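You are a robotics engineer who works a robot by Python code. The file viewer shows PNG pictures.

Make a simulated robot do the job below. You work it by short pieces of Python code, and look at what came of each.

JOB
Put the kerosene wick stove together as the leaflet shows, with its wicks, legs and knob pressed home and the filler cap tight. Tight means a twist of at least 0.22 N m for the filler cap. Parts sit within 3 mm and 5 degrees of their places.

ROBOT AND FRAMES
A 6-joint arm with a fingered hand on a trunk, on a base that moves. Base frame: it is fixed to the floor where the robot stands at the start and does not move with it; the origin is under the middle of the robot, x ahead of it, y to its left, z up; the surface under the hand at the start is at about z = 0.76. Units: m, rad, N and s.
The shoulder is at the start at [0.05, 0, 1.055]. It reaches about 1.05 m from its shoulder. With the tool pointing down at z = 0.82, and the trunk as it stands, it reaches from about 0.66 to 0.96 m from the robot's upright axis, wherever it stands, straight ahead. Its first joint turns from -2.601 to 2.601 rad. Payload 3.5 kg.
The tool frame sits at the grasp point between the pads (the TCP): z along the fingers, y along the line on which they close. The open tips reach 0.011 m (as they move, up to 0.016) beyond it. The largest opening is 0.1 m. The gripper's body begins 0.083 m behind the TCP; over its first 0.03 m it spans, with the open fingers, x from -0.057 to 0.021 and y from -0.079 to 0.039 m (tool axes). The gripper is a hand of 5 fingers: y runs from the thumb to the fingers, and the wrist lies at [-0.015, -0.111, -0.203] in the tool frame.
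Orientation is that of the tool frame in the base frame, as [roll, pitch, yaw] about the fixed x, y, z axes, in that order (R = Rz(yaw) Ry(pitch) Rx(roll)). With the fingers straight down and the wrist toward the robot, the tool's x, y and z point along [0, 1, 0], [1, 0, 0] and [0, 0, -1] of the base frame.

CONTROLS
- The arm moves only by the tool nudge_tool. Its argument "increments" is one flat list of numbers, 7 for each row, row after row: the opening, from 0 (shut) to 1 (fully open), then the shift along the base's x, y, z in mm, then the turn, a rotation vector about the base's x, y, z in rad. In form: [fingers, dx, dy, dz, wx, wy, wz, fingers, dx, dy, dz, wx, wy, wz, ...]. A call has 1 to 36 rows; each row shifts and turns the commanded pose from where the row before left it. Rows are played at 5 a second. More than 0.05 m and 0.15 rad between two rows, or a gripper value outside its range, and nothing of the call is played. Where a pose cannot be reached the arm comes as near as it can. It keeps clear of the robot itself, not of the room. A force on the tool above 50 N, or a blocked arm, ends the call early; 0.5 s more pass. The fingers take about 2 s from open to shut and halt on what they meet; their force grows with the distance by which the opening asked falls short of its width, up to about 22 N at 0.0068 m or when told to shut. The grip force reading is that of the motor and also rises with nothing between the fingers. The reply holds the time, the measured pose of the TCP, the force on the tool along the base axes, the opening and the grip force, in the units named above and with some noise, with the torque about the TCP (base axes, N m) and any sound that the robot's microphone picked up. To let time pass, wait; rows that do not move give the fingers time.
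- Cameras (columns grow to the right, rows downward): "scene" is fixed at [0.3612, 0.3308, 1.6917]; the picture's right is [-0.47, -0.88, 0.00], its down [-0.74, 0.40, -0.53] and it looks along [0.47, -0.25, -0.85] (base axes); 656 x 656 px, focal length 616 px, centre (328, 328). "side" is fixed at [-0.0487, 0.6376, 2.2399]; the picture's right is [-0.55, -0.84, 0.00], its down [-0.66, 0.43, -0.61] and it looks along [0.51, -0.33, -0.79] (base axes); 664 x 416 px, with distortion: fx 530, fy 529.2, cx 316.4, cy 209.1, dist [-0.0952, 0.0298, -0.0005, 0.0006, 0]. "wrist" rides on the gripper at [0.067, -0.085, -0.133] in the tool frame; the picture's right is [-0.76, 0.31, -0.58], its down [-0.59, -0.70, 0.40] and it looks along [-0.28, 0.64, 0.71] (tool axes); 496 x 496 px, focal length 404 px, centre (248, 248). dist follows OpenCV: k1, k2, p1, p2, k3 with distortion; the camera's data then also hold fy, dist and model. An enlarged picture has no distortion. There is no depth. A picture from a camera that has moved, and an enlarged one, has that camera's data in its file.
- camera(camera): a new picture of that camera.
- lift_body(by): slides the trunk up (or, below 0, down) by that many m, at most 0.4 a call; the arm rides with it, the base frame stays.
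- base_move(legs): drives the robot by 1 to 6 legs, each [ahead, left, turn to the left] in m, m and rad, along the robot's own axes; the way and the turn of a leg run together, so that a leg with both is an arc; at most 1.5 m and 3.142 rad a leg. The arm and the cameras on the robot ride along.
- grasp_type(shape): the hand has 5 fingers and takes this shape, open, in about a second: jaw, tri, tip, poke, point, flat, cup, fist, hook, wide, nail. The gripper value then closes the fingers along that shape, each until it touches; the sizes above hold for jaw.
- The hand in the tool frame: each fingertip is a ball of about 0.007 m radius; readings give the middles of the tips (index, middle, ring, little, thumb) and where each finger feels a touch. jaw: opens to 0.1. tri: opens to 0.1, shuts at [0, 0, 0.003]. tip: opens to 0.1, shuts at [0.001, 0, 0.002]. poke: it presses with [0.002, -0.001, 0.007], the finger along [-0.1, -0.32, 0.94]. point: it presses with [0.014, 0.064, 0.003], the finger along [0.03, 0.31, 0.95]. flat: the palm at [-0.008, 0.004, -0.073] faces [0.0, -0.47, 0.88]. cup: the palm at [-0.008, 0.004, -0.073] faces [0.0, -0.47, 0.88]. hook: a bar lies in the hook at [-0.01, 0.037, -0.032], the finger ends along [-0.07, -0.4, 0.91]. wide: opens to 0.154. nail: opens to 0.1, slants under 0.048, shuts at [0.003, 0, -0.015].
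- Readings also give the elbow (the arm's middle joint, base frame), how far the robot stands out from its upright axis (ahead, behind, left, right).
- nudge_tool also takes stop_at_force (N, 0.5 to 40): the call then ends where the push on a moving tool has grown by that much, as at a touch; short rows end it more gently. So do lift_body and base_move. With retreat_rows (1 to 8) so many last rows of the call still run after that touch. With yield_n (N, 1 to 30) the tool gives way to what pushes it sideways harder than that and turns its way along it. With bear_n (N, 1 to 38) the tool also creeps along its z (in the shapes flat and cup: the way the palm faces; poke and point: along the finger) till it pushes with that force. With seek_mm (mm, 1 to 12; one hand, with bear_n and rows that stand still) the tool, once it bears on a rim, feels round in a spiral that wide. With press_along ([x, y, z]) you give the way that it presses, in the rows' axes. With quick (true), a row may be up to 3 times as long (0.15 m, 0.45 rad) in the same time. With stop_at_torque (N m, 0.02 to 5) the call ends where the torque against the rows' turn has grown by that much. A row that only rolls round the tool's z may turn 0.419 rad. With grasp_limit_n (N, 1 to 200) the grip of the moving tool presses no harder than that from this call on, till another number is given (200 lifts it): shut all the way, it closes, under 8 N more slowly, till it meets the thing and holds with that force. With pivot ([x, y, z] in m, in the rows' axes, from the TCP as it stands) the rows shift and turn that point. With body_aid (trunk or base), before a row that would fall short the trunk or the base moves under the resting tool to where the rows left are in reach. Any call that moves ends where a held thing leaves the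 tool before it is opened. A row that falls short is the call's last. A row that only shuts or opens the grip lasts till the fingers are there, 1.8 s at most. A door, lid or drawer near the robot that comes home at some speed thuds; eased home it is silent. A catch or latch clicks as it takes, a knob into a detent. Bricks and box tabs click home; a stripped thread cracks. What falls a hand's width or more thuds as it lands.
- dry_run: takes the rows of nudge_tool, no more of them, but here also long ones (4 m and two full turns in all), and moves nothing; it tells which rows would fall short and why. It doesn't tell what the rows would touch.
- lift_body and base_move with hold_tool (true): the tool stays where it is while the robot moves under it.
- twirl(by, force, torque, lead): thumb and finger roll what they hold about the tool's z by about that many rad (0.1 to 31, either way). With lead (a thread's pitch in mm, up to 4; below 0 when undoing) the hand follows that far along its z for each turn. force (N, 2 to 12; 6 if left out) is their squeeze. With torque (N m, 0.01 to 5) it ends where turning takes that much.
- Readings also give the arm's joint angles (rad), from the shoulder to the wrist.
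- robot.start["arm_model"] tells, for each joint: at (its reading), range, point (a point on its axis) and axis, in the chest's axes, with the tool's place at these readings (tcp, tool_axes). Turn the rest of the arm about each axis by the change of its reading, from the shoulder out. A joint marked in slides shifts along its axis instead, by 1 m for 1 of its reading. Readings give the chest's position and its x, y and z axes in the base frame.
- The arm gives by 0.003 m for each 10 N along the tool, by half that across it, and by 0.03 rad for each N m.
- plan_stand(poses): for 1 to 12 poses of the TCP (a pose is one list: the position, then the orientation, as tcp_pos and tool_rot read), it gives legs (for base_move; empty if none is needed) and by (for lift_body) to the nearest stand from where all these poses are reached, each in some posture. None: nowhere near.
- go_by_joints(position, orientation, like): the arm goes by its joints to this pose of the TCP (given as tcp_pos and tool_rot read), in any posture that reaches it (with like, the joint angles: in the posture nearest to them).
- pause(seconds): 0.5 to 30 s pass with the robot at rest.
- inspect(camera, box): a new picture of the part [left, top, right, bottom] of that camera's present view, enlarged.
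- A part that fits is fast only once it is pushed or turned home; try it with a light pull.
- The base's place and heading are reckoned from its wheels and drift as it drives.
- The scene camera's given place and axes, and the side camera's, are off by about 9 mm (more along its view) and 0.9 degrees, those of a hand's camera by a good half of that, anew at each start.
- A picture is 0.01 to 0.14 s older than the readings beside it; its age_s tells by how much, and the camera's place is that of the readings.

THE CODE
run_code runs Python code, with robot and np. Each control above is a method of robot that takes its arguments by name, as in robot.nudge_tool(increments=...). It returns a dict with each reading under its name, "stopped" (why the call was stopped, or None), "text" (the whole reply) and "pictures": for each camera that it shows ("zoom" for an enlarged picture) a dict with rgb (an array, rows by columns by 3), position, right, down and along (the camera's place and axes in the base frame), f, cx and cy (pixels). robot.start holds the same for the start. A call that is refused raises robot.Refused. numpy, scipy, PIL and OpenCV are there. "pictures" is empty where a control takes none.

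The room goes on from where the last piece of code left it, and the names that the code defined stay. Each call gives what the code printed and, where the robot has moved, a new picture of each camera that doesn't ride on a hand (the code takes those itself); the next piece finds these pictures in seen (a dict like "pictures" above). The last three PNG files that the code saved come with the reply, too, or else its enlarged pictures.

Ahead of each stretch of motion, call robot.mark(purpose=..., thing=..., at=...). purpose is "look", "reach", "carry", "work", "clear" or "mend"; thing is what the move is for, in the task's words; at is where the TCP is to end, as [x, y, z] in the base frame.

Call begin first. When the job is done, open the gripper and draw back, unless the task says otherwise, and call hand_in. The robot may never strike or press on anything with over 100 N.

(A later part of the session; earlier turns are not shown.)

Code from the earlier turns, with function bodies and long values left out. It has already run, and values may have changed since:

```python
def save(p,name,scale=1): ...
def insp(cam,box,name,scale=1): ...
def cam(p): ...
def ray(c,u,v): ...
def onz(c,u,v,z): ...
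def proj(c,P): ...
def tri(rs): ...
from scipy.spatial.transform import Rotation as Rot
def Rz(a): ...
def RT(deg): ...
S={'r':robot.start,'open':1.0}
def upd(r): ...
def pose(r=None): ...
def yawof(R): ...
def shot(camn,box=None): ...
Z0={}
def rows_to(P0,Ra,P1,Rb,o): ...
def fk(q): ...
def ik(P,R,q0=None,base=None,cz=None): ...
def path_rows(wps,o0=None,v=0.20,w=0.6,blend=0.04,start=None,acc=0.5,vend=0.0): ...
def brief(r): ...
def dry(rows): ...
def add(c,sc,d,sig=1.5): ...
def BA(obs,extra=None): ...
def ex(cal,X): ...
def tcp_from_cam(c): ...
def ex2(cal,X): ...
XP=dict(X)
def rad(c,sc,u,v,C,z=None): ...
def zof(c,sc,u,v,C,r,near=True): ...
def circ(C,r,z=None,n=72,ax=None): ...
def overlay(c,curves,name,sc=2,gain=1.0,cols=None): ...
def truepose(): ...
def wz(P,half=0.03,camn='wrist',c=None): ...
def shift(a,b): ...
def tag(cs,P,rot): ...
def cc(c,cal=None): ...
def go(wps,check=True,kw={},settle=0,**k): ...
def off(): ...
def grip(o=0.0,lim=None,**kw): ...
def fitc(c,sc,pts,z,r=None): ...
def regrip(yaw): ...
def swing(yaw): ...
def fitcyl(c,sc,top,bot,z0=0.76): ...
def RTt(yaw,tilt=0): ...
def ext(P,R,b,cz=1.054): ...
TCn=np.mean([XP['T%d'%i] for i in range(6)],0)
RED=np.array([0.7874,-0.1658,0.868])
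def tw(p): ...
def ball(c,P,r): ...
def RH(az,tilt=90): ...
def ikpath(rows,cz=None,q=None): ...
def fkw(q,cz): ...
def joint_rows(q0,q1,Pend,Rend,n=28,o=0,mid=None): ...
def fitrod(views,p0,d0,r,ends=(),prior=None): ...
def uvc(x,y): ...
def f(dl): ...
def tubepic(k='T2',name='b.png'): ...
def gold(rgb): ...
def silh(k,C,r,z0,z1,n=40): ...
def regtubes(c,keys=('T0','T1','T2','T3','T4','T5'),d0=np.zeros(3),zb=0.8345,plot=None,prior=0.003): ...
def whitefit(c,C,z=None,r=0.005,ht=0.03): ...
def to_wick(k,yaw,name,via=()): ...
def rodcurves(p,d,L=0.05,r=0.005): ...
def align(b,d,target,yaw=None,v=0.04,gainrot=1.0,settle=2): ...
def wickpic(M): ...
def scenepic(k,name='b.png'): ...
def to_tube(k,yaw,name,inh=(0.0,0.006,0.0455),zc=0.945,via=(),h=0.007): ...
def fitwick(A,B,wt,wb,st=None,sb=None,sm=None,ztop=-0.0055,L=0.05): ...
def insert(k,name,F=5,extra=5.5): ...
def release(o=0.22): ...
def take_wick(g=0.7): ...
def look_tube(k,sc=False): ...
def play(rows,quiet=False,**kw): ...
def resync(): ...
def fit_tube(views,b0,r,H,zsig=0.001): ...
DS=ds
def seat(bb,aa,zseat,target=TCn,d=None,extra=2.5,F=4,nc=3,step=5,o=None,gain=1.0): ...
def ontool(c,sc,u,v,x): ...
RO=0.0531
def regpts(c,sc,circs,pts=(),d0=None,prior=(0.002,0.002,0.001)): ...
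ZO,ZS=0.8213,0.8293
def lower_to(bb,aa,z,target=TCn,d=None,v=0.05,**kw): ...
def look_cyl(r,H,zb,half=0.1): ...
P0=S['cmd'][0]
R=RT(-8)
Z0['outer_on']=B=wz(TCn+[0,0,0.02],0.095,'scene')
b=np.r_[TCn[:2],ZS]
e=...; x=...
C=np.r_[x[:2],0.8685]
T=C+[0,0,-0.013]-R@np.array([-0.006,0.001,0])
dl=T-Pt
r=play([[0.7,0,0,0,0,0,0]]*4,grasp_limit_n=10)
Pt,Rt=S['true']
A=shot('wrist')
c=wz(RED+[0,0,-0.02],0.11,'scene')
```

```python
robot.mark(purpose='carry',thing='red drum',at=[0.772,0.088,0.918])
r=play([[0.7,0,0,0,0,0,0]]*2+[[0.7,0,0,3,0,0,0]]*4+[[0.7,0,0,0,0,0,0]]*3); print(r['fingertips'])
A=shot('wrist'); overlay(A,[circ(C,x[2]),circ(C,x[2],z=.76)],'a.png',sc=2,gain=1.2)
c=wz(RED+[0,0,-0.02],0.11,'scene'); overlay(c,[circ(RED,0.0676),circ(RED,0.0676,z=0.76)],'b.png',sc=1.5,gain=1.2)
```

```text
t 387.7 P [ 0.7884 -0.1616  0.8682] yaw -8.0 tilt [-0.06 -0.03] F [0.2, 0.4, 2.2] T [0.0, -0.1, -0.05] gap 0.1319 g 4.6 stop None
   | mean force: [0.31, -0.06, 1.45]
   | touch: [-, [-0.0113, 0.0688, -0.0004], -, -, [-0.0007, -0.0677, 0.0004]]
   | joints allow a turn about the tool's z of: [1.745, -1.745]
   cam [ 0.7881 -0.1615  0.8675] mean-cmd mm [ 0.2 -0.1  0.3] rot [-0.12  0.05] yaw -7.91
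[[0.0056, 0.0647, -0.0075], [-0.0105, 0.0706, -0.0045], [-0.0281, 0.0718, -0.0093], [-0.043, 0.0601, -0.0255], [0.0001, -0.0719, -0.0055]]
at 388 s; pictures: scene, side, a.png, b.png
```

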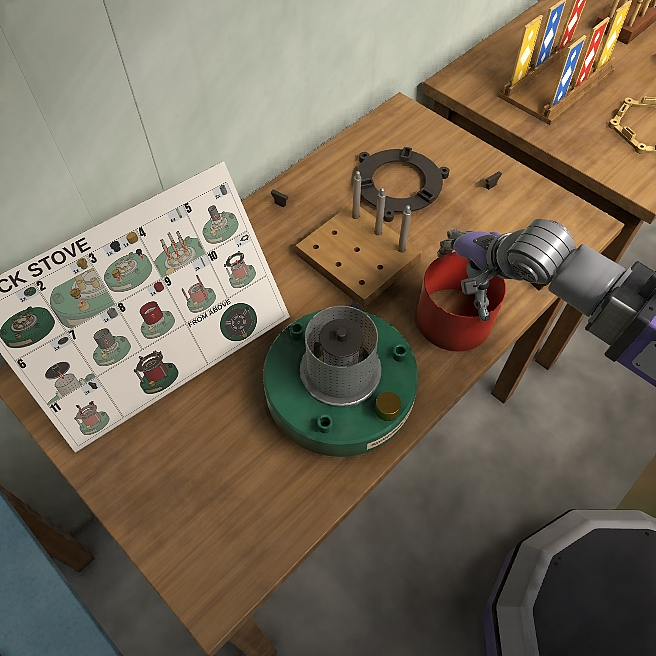

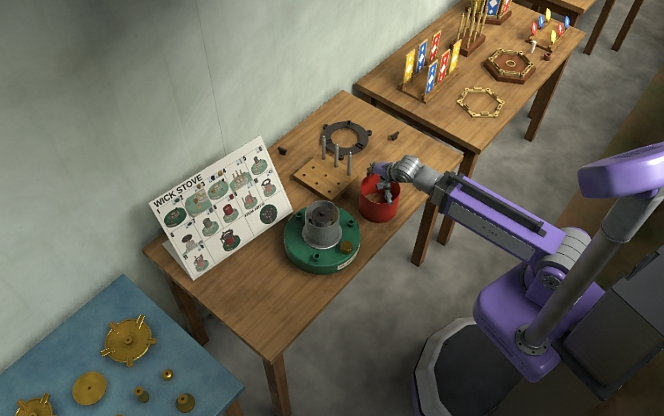

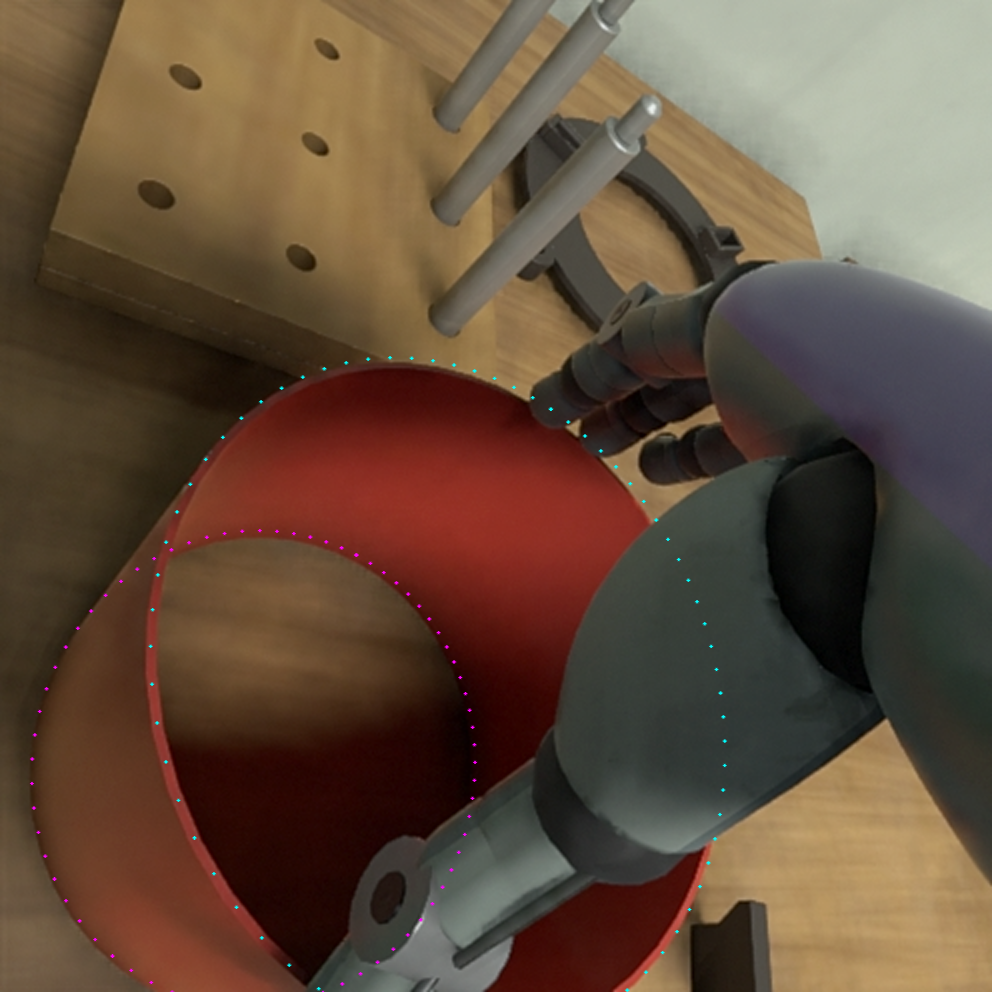

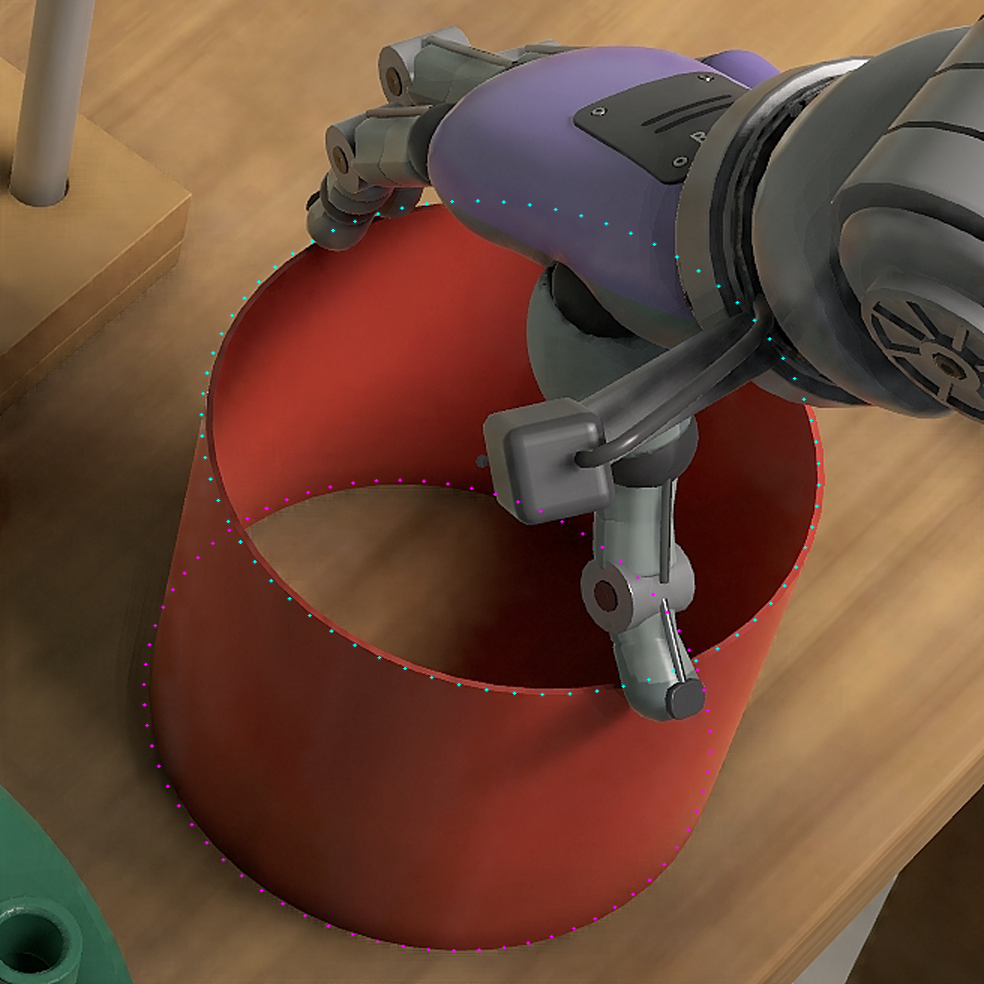

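```python
Pt,Rt=S['true']; print('IP now',ontool(A,2,388,897,0.011),'tip',S['r']['fingertips'][4])
x,e=fitcyl(A,2,[(400,362),(147,670),(215,448),(520,398),(650,520),(180,815),(240,920),(710,850),(640,980)],[(32,770),(65,895),(135,985),(55,665)]); print(x,e)
C=np.r_[x[:2],0.8684]; print('in tool',Rt.T@(C-Pt))
R2=R@Rot.from_rotvec([np.radians(6),0,0]).as_matrix(); o_=S['cmd'][0]-Pt; o_[2]=0
T1=C-R2@np.array([-0.011,0.003,-0.0145])+o_; T2=C-R2@np.array([-0.011,0.0088,-0.0145])+o_
robot.mark(purpose='mend',thing='red drum, grip it anew',at=[float(v) for v in T2])
release(1.0)
r=go([(T1+[0,0,0.004],R2,1.0),(T2,R2,1.0)],v=0.04,w=0.2,blend=0.003,settle=2); print(r['fingertips'])
A=shot('wrist'); overlay(A,[circ(C,x[2]),circ(C,x[2],z=.76)],'a.png',sc=2,gain=1.2)
c=wz(RED+[0,0,-0.02],0.11,'scene'); overlay(c,[circ(RED,0.0676),circ(RED,0.0676,z=0.76)],'b.png',sc=1.5,gain=1.2)
```

```text
IP now [ 0.011  -0.0575 -0.0279] tip [0.0001, -0.0719, -0.0055]
[ 0.7878 -0.1673  0.0682  0.8664] 0.0012777566363385978
in tool [-0.0058  0.0005 -0.0009]
t 390.0 P [ 0.7793 -0.1546  0.8547] yaw -7.9 tilt [0.61 6.08] F [0.7, 0.0, 0.2] T [-0.03, -0.02, -0.01] gap 0.154 g 0.0 stop None
   | mean force: [0.34, 0.2, 0.15]
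   | touch: [-, [-0.0119, 0.0767, -0.0208], -, -, -]
   | joints allow a turn about the tool's z of: [1.571, -1.396]
   cam [ 0.7791 -0.1559  0.855 ] mean-cmd mm [ 0.1 -0.3 -0. ] rot [0.7  6.11] yaw -7.91
[[0.0052, 0.0821, -0.0197], [-0.0107, 0.0838, -0.0161], [-0.0284, 0.0844, -0.0203], [-0.0465, 0.0758, -0.0434], [0.0002, -0.0858, -0.014]]
at 390 s; pictures: scene, side, a.png, b.png
```

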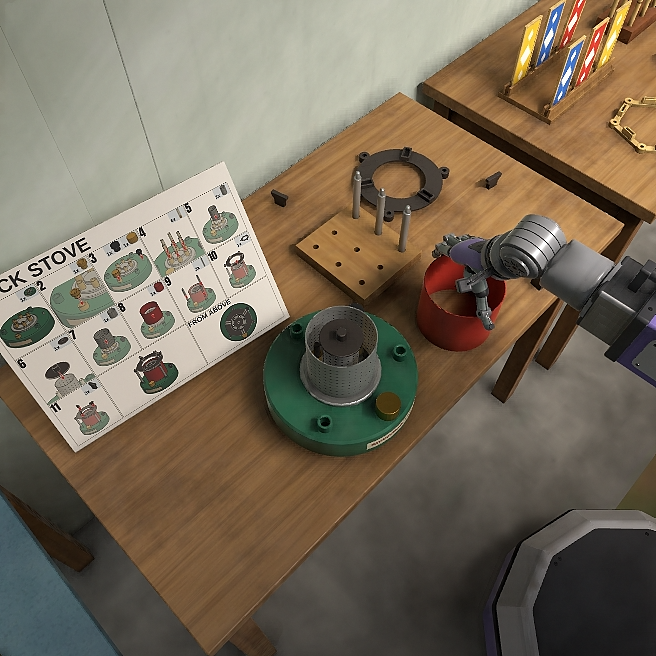

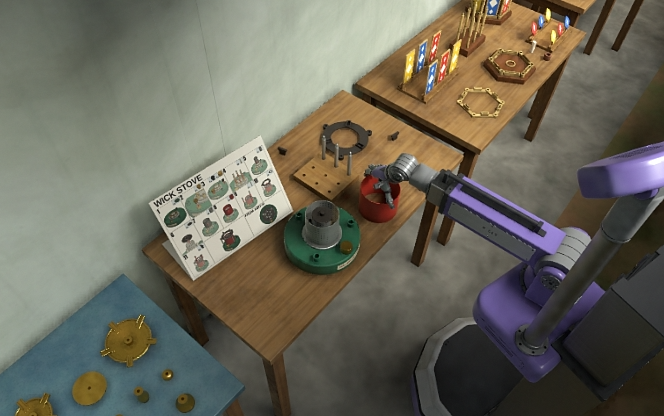

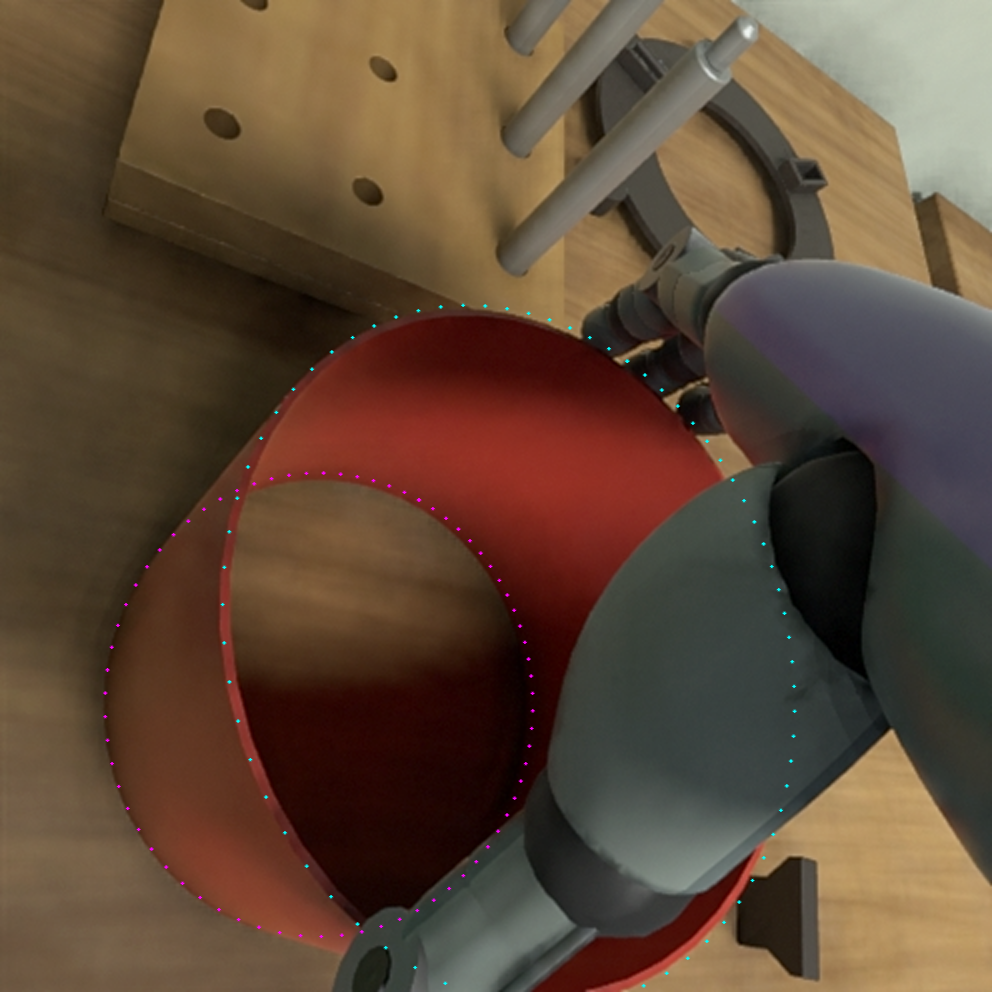

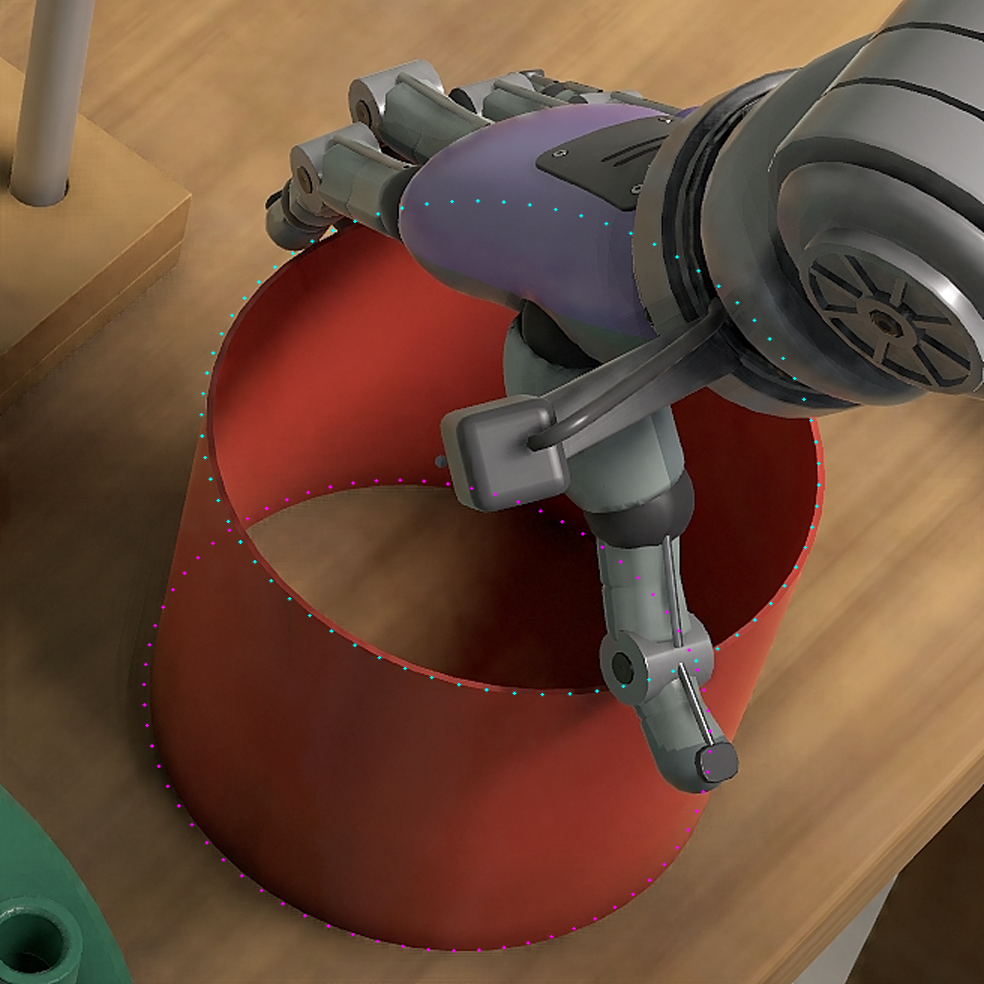

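```python
r=play([[0.7,0,0,0,0,0,0]]*4,grasp_limit_n=8); print(r['fingertips'])
A=shot('wrist'); overlay(A,[circ(C,x[2]),circ(C,x[2],z=.76)],'a.png',sc=2,gain=1.2)
c=wz(RED+[0,0,-0.02],0.11,'scene'); overlay(c,[circ(RED,0.0676),circ(RED,0.0676,z=0.76)],'b.png',sc=1.5,gain=1.2)
```

```text
t 392.0 P [ 0.7792 -0.1545  0.8562] yaw -7.8 tilt [0.69 6.3 ] F [-0.5, 0.9, 3.8] T [0.01, 0.14, -0.02] gap 0.1422 g 5.1 stop None
   | mean force: [-0.03, 0.0, 2.55]
   | touch: [[0.0051, 0.069, -0.0201], -, -, -, [-0.0012, -0.0639, -0.005]]
   | joints allow a turn about the tool's z of: [1.571, -1.396]
   cam [ 0.7788 -0.1568  0.8561] mean-cmd mm [-0.1 -0.6  1.3] rot [0.75 6.26] yaw -7.90
[[0.007, 0.0763, -0.0149], [-0.0106, 0.0819, -0.0157], [-0.0283, 0.0791, -0.0144], [-0.0448, 0.0682, -0.0336], [-0.0002, -0.0731, -0.0063]]
at 392 s; pictures: scene, side, a.png, b.png
```

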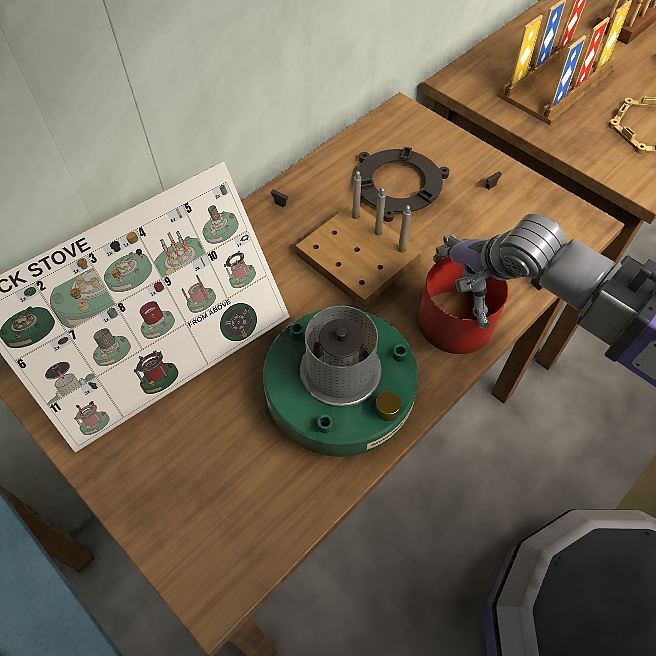

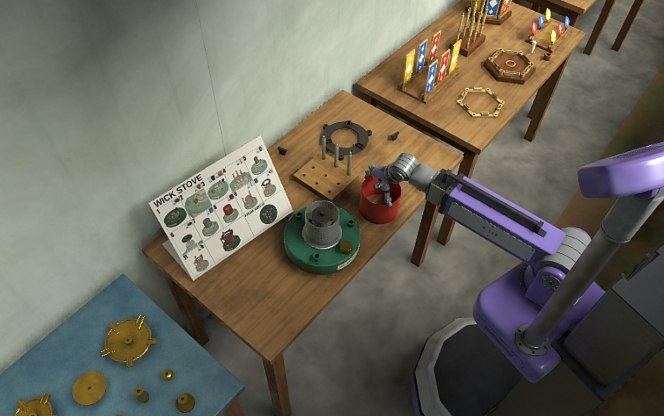

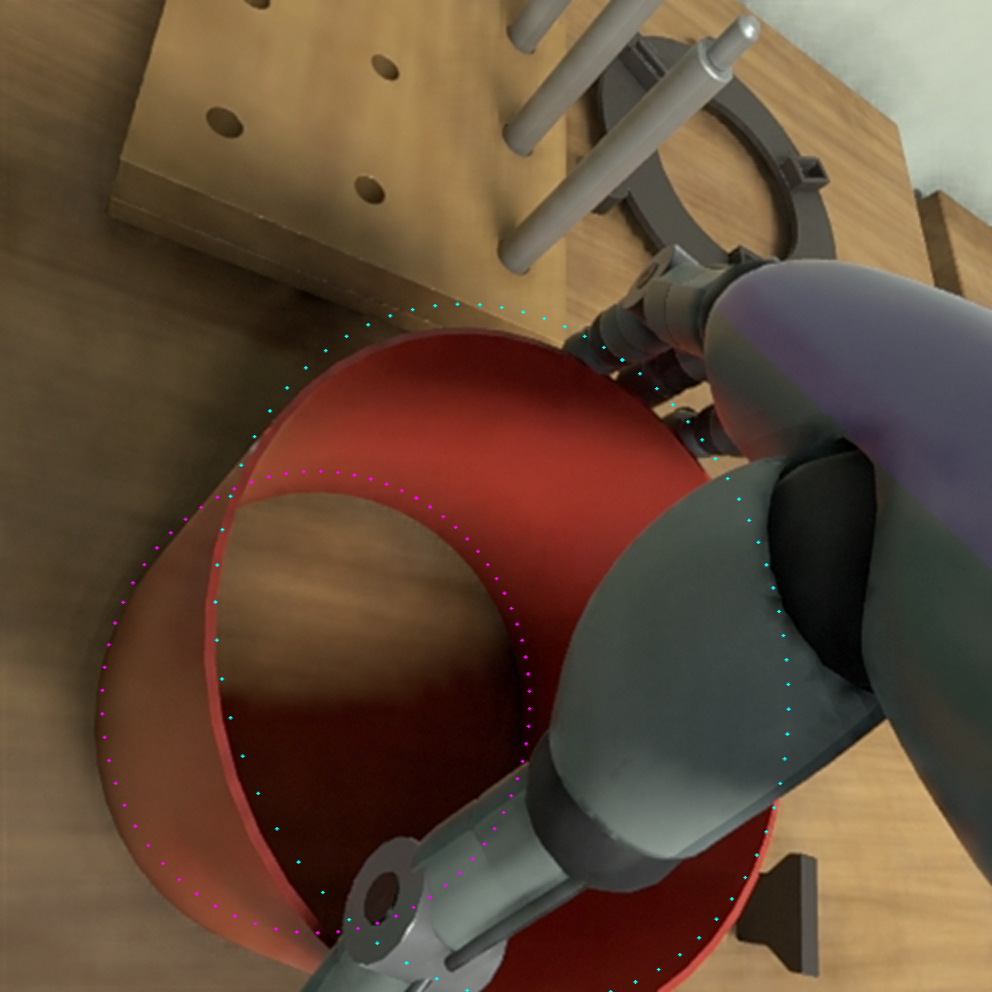

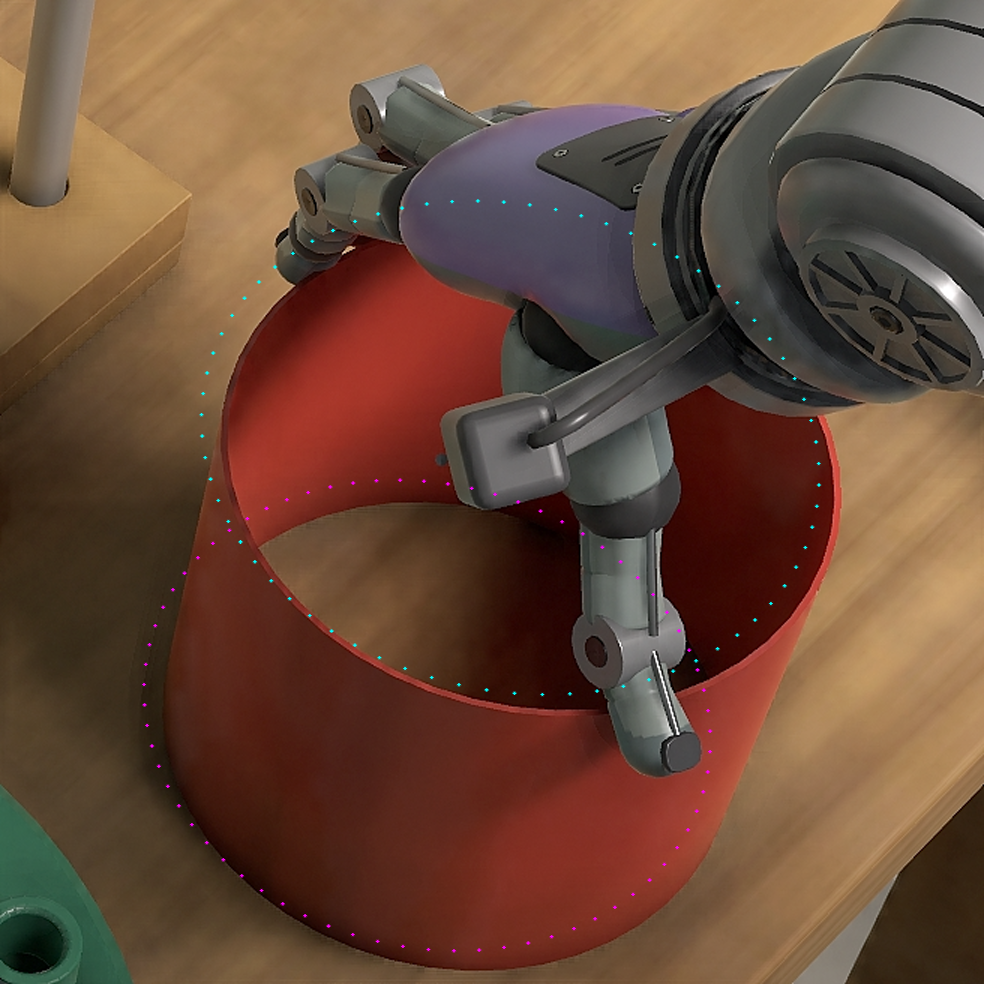

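```python
x,e=fitcyl(A,2,[(470,328),(205,650),(280,410),(610,378),(705,475),(238,815),(300,915),(774,830),(700,970)],[(96,720),(130,850),(210,930),(120,610)]); print(x,e)
xs,e=fitcyl(c,1.5,[(221,450),(840,495),(560,715),(330,630),(760,655),(290,287),(250,555)],[(163,700),(480,969),(250,880),(650,910)]); print(xs,e)
C=np.r_[(x[:2]+xs[:2])/2,0.8684]
def RP(yaw,t): return RT(yaw)@Rot.from_rotvec([np.radians(t),0,0]).as_matrix()
yw=-8; R3=RP(yw,22); yh=RT(yw)[:,1]
Tp=C+yh*0.0668+[0,0,-0.0085]-R3@np.array([0,0,0.003]); print(Tp)
Tt=np.r_[TCn[:2],0.9297]+RT(0)[:,1]*0.0668+[0,0,-0.0085]-RP(0,22)@np.array([0,0,0.003])
P0=S['cmd'][0]
rows=path_rows([(P0+[0,0,0.04],None,1.0),(Tp+[0,0,0.03],R3,0.3),(Tp,R3,0.3),(Tp+[0,0,0.19],R3,0),(Tt+[0,0,0.13],RP(0,22),0),(Tt,RP(0,22),0)],start=S['cmd'],v=0.2)
print(len(rows),dry(rows))
print([(j['at'],j['range']) for j in robot.start['arm_model']['joints']] if 'joints' in robot.start['arm_model'] else robot.start['arm_model'])
```

```text
[ 0.7823 -0.1688  0.0685  0.8664] 0.0008386800196976546
[ 0.7818 -0.1675  0.0678  0.8667] 0.0012005943524372453
[ 0.8494 -0.1776  0.8627]
21 every row is in reach
{'at': [0.45553, 1.93103, 0.0, 0.16109, 0.27506, -1.3446, -0.43598], 'range': [[-2.56563, 2.56563], [0.66323, 2.40855], [0.0, 0.0], [0.0, 0.33161], [-2.86234, 2.86234], [-2.00713, 2.00713], [-3.00197, 3.00197]], 'point': [[0.0493, 0.0, -0.1296], [0.0492, 0.0, 0.0004], [0.3517, -0.1482, 0.1275], [0.5038, -0.2228, 0.1914], [0.5038, -0.2228, 0.1914], [0.5878, -0.264, 0.2267], [0.627, -0.264, 0.1749]], 'axis': [[0.0007, 0.0, -1.0], [-0.4399, -0.8981, -0.0004], [0.0, 0.0, 0.0], [0.8401, -0.4117, 0.3531], [0.8401, -0.4117, 0.3531], [-0.3372, -0.9064, -0.2544], [0.6024, 0.0, -0.7982]], 'slides': [False, False, False, True, False, False, False], 'tcp': [0.6992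, -0.249, 0.0239], 'tool_axes': [[0.0001, 1.0, 0.0], [1.0, -0.0001, 0.0007], [0.0007, 0.0, -1.0]]}
at 392 s; pictures: scene, side
```

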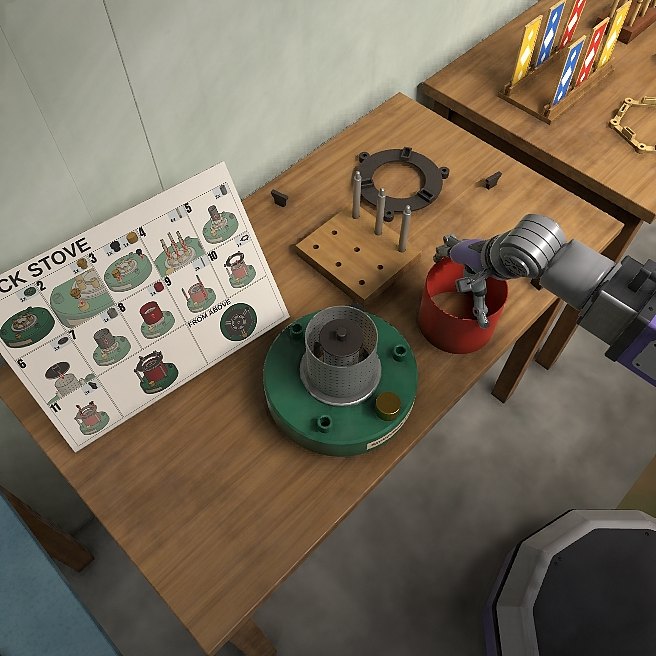

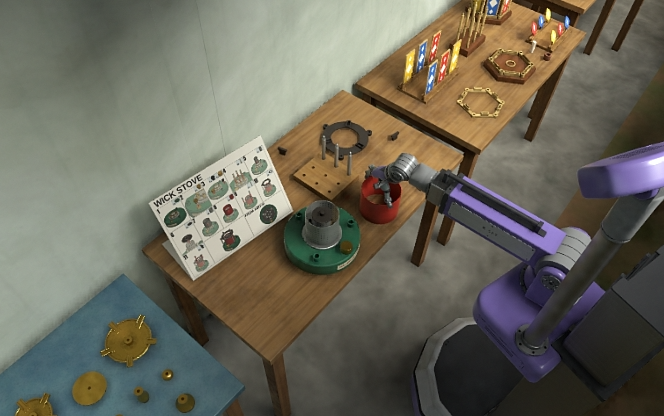

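```python
robot.mark(purpose='mend',thing='red drum, pinch its wall',at=[float(v) for v in Tp])
release(1.0)
P0=S['cmd'][0]
r=go([(P0+[0,0,0.045],None,1.0)],v=0.15)
r=upd(robot.grasp_type(shape='tri')); S['open']=1.0
r=go([(Tp+[-0.004,0,0.042],R3,0.36),(Tp+[0,0,0.022],R3,0.3)],v=0.12,w=0.5,blend=0.012,settle=2); print(r['fingertips'])
A=shot('wrist'); overlay(A,[circ(C,0.0676),circ(C,0.0676,z=.76)],'a.png',sc=2,gain=1.2)
c=wz(RED+[0,0,-0.02],0.11,'scene'); overlay(c,[circ(C,0.0676),circ(C,0.0676,z=0.76)],'b.png',sc=1.5,gain=1.2)
```

```text
t 394.8 P [ 0.7767 -0.1563  0.9   ] yaw -7.8 tilt [0.7  5.95] F [-0.4, 0.7, 0.8] T [0.0, 0.01, 0.02] gap 0.1533 g 0.0 stop None
   | joints allow a turn about the tool's z of: [1.396, -1.396]
   cam [ 0.7777 -0.1567  0.8999] mean-cmd mm [-1.9 -1.5  0. ] rot [0.71 5.97] yaw -7.87
t 397.7 P [ 0.8499 -0.1768  0.8838] yaw -7.9 tilt [ 2.93 22.01] F [0.9, 0.2, 0.0] T [0.0, 0.0, 0.0] gap 0.0356 g 1.3 stop None
   | mean force: [-0.02, -0.15, -0.17]
   | joints allow a turn about the tool's z of: [1.222, -1.222]
   cam [ 0.8504 -0.1773  0.8849] mean-cmd mm [ 0.8  0.5 -0.3] rot [ 2.98 22.04] yaw -7.99
[[0.0092, 0.0219, 0.0043], [-0.0081, 0.0213, 0.0032], [-0.0239, -0.0168, -0.0406], [-0.0325, -0.0161, -0.0493], [-0.0003, -0.0264, 0.003]]
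at 398 s; pictures: scene, side, a.png, b.png
```

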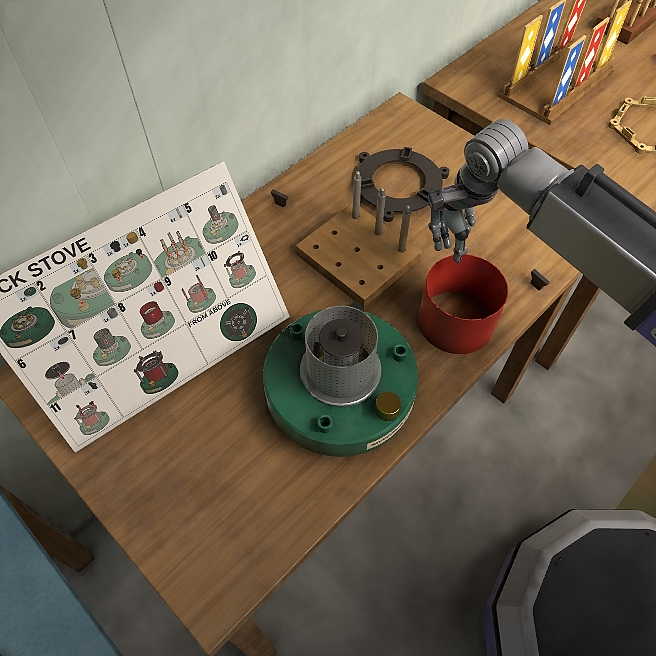

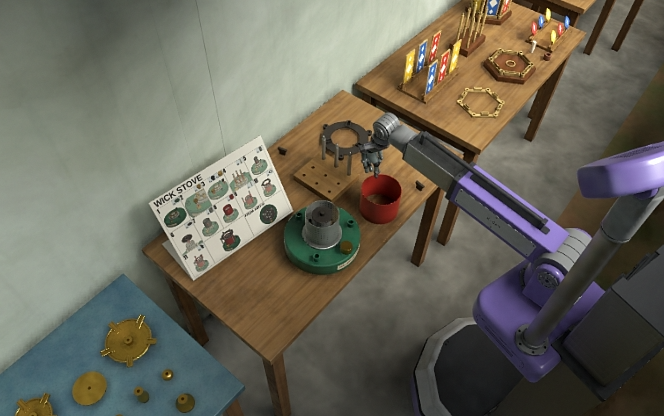

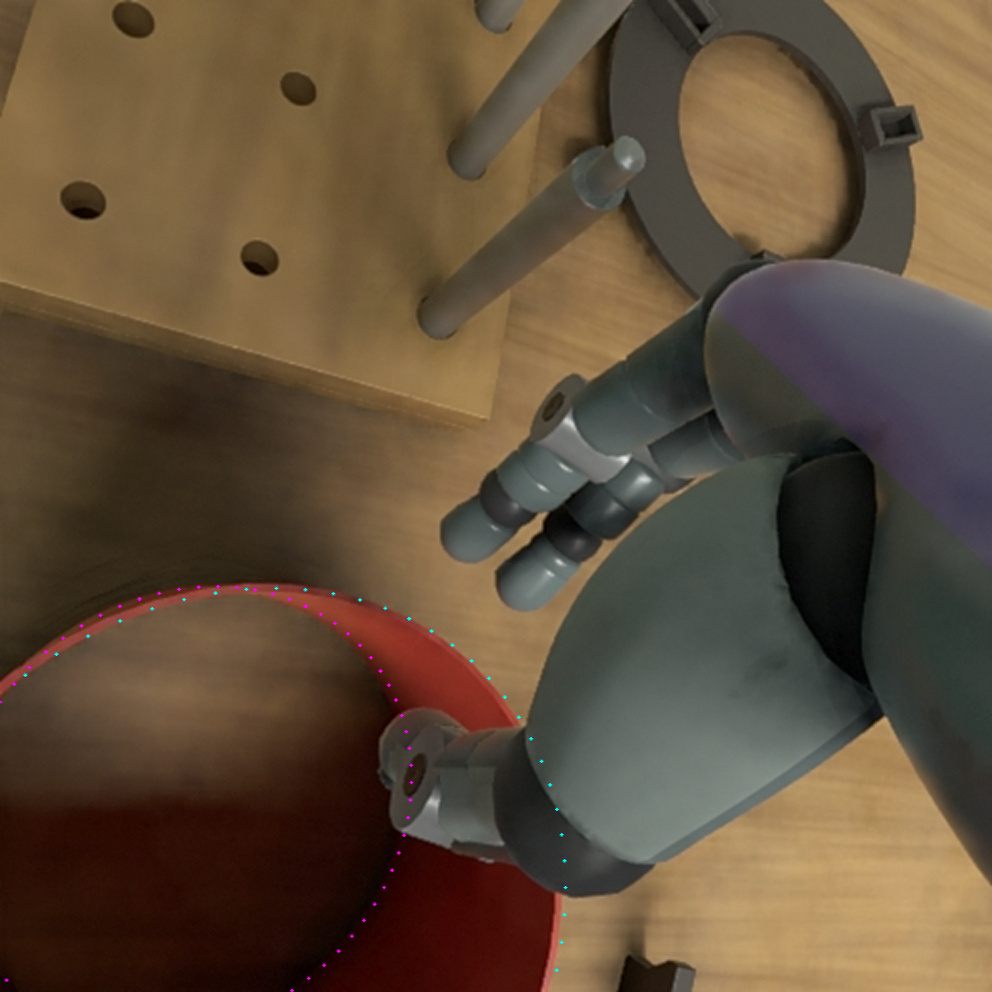

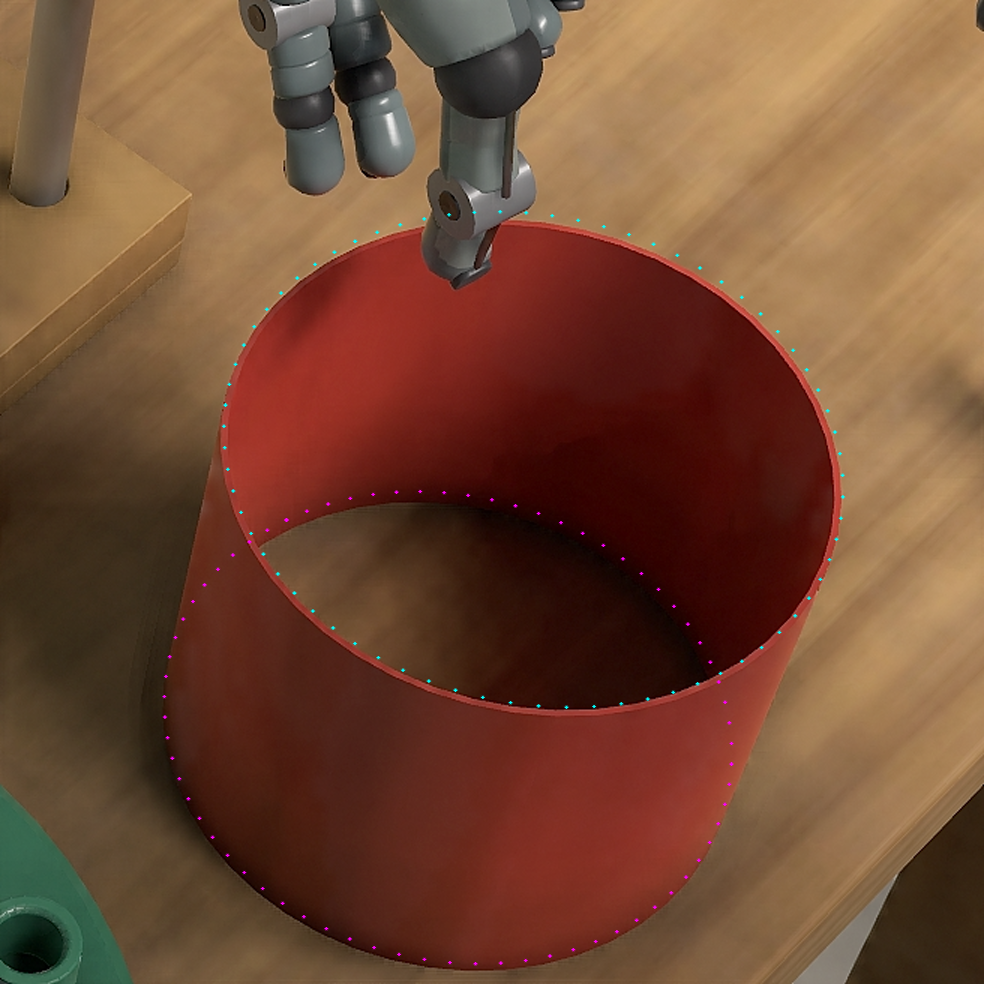

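```python
r=go([(S['cmd'][0]+[0,0,-0.0225],R3,0.22)],v=0.06)
r=play([[0,0,0,0,0,0,0]]*3,grasp_limit_n=20); print(r['fingertips'])
robot.mark(purpose='carry',thing='red drum',at=[float(v) for v in Tt])
r=play([[0,0,0,3,0,0,0],[0,0,0,5,0,0,0],[0,0,0,6,0,0,0],[0,0,0,4,0,0,0]]+[[0,0,0,0,0,0,0]]*3); print(r['fingertips'])
A=shot('wrist'); overlay(A,[circ(C+[0,0,.018],0.0676),circ(C,0.0676,z=.778)],'a.png',sc=2,gain=1.2)
c=wz(RED+[0,0,-0.02],0.11,'scene'); overlay(c,[circ(C+[0,0,.018],0.0676),circ(C,0.0676,z=0.778)],'b.png',sc=1.5,gain=1.2)
```

```text
t 398.8 P [ 0.8495 -0.1773  0.8608] yaw -7.9 tilt [ 2.93 22.01] F [-0.7, 0.8, -0.3] T [0.02, 0.0, 0.0] gap 0.0245 g 0.1 stop None
   | joints allow a turn about the tool's z of: [1.222, -1.222]
   cam [ 0.8503 -0.1778  0.8615] mean-cmd mm [ 0.3 -0.1 -1. ] rot [ 2.95 21.95] yaw -7.88
t 400.8 P [ 0.8495 -0.1774  0.8606] yaw -7.9 tilt [ 2.92 21.96] F [-0.5, -0.3, -0.4] T [0.0, -0.1, 0.02] gap 0.0014 g 20.0 stop None
   | mean force: [0.13, -0.16, 0.02]
   | touch: [[0.0062, 0.0001, 0.003], [-0.0056, -0.0001, 0.0045], -, -, [-0.0002, -0.0014, 0.0011]]
   | joints allow a turn about the tool's z of: [1.222, -1.222]
   cam [ 0.8504 -0.1779  0.8599] mean-cmd mm [ 0.3 -0.2 -1.6] rot [ 2.9  21.83] yaw -7.91
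[[0.0069, 0.0049, 0.0006], [-0.0075, 0.0042, 0.0035], [-0.0231, -0.0178, -0.0456], [-0.0314, -0.0174, -0.0542], [0.0008, -0.0061, 0.002]]
t 402.6 P [ 0.8501 -0.1776  0.8798] yaw -8.0 tilt [ 3.1  22.16] F [-1.0, 0.3, -1.8] T [-0.05, -0.11, 0.0] gap 0.0 g 20.8 stop None
   | mean force: [-0.13, -0.09, -1.77]
   | touch: [[0.0092, -0.001, 0.0035], [-0.0055, 0.0001, 0.0075], -, -, [0.0014, -0.0029, -0.001]]
   | joints allow a turn about the tool's z of: [1.222, -1.222]
   cam [ 0.8499 -0.178   0.8795] mean-cmd mm [ 0.3 -0.4 -0.1] rot [ 2.99 22.07] yaw -8.00
[[0.0084, 0.0033, 0.0012], [-0.0094, 0.0027, 0.0025], [-0.0223, -0.019, -0.0549], [-0.0321, -0.0168, -0.0626], [0.0019, -0.0066, 0.0029]]
at 403 s; pictures: scene, side, a.png, b.png
```

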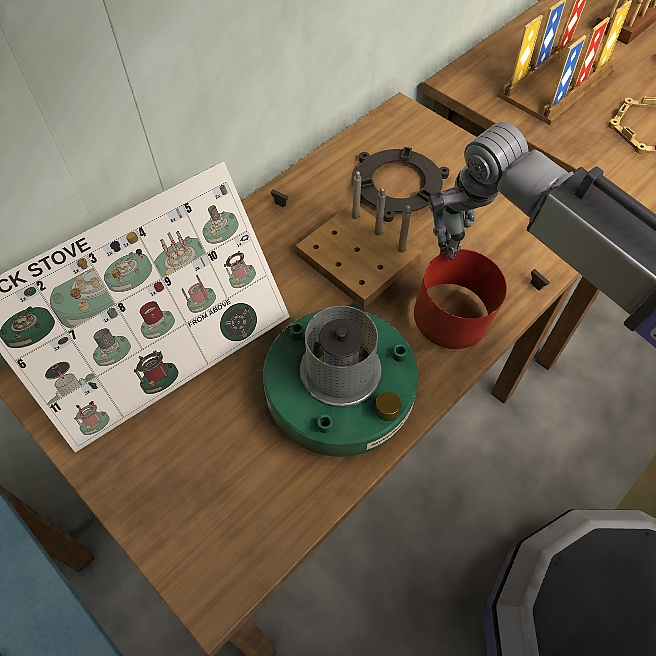

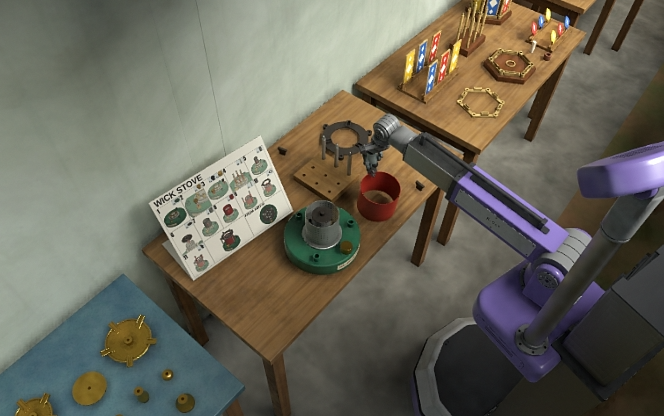

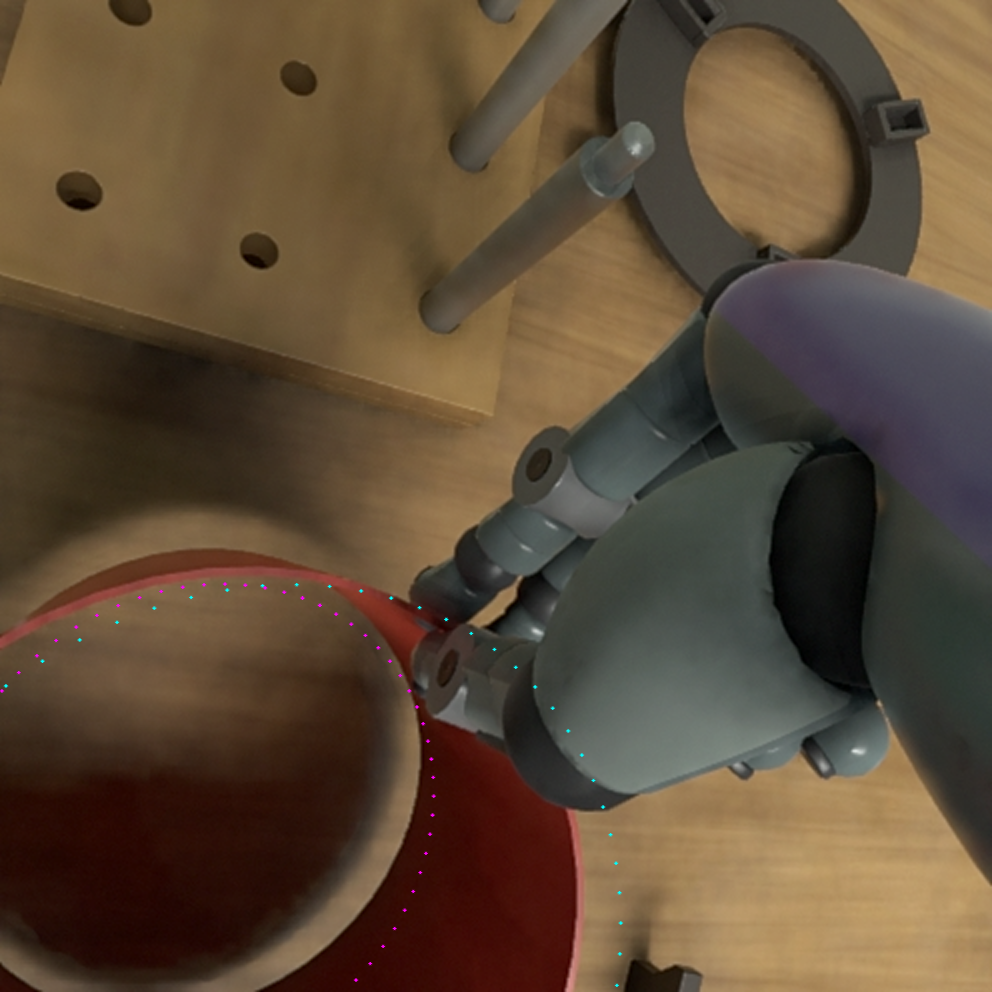

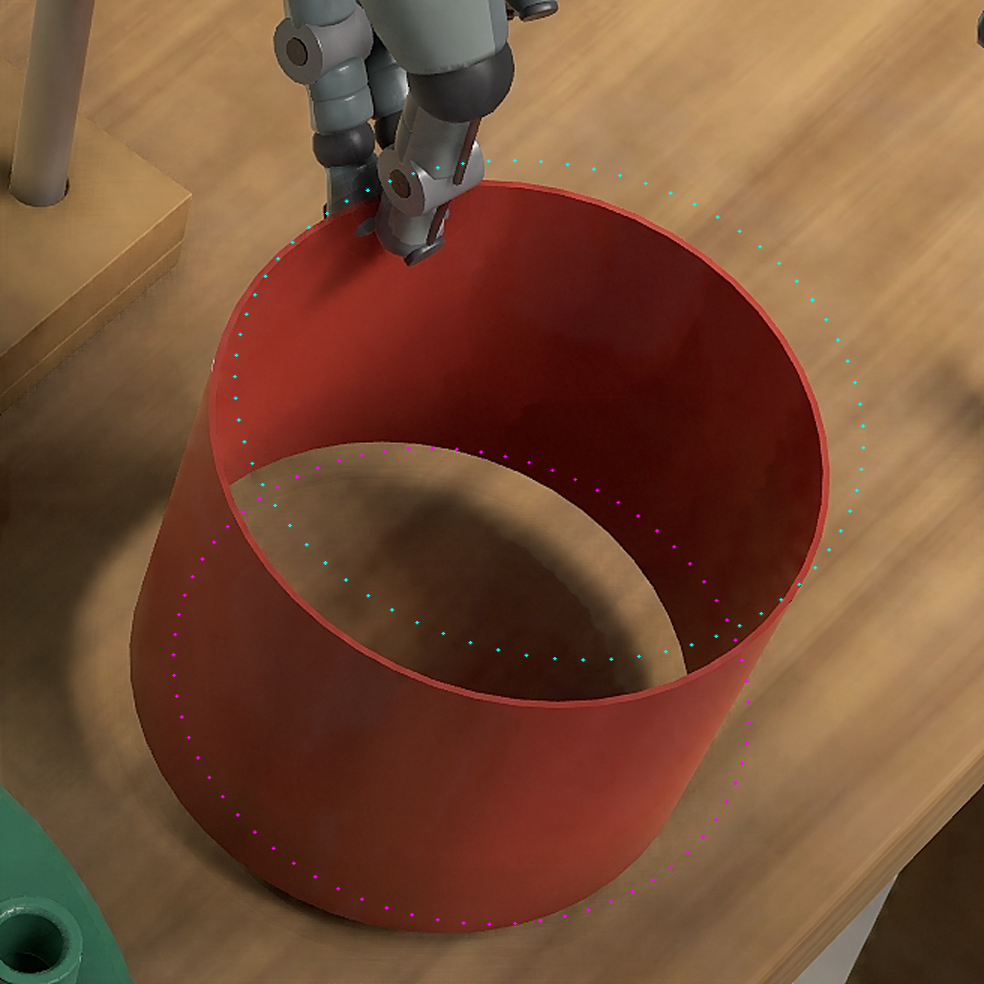

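```python
RR,HR=0.0676,0.1084
def fit_drum(views,b0,zsig=0.01):
    b,a=fit_tube(views,b0,RR,HR,zsig=zsig); Pt,Rt=S['true']
    print('lowest edge z',b[2]-RR*np.hypot(*a[:2]),'top centre in tool',Rt.T@(b+a*HR-Pt),'axis in tool',Rt.T@a); return b,a
z3=np.zeros(3)
bb,aa=fit_drum([(A,2,z3,[(220,567),(5,633),(330,574),(583,880),(568,815),(572,988)],[(210,548),(100,572),(40,608)]),
 (c,1.5,z3,[(209,400),(829,475),(560,708),(330,630),(770,625),(290,243),(250,545),(500,181),(700,245)],[(130,650),(440,933),(230,858),(600,888),(160,770)])],np.r_[C[:2],0.77])
overlay(A,[circ(bb,RR,ax=aa),circ(bb+aa*HR,RR,ax=aa)],'a.png',sc=2,gain=1.2); overlay(c,[circ(bb,RR,ax=aa),circ(bb+aa*HR,RR,ax=aa)],'b.png',sc=1.5,gain=1.2)
```

```text
bottom [ 0.7906 -0.1613  0.7722] off centre mm [  21.7875 -242.0937] lean of top deg [-5.02  0.24] rms 1.42 sd [0.0005 0.0005 0.001  0.0035 0.0032]
lowest edge z 0.7662616320341654 top centre in tool [ 0.0075 -0.0656  0.0261] axis in tool [-0.0097 -0.4581 -0.8889]
at 403 s; pictures: a.png, b.png
```

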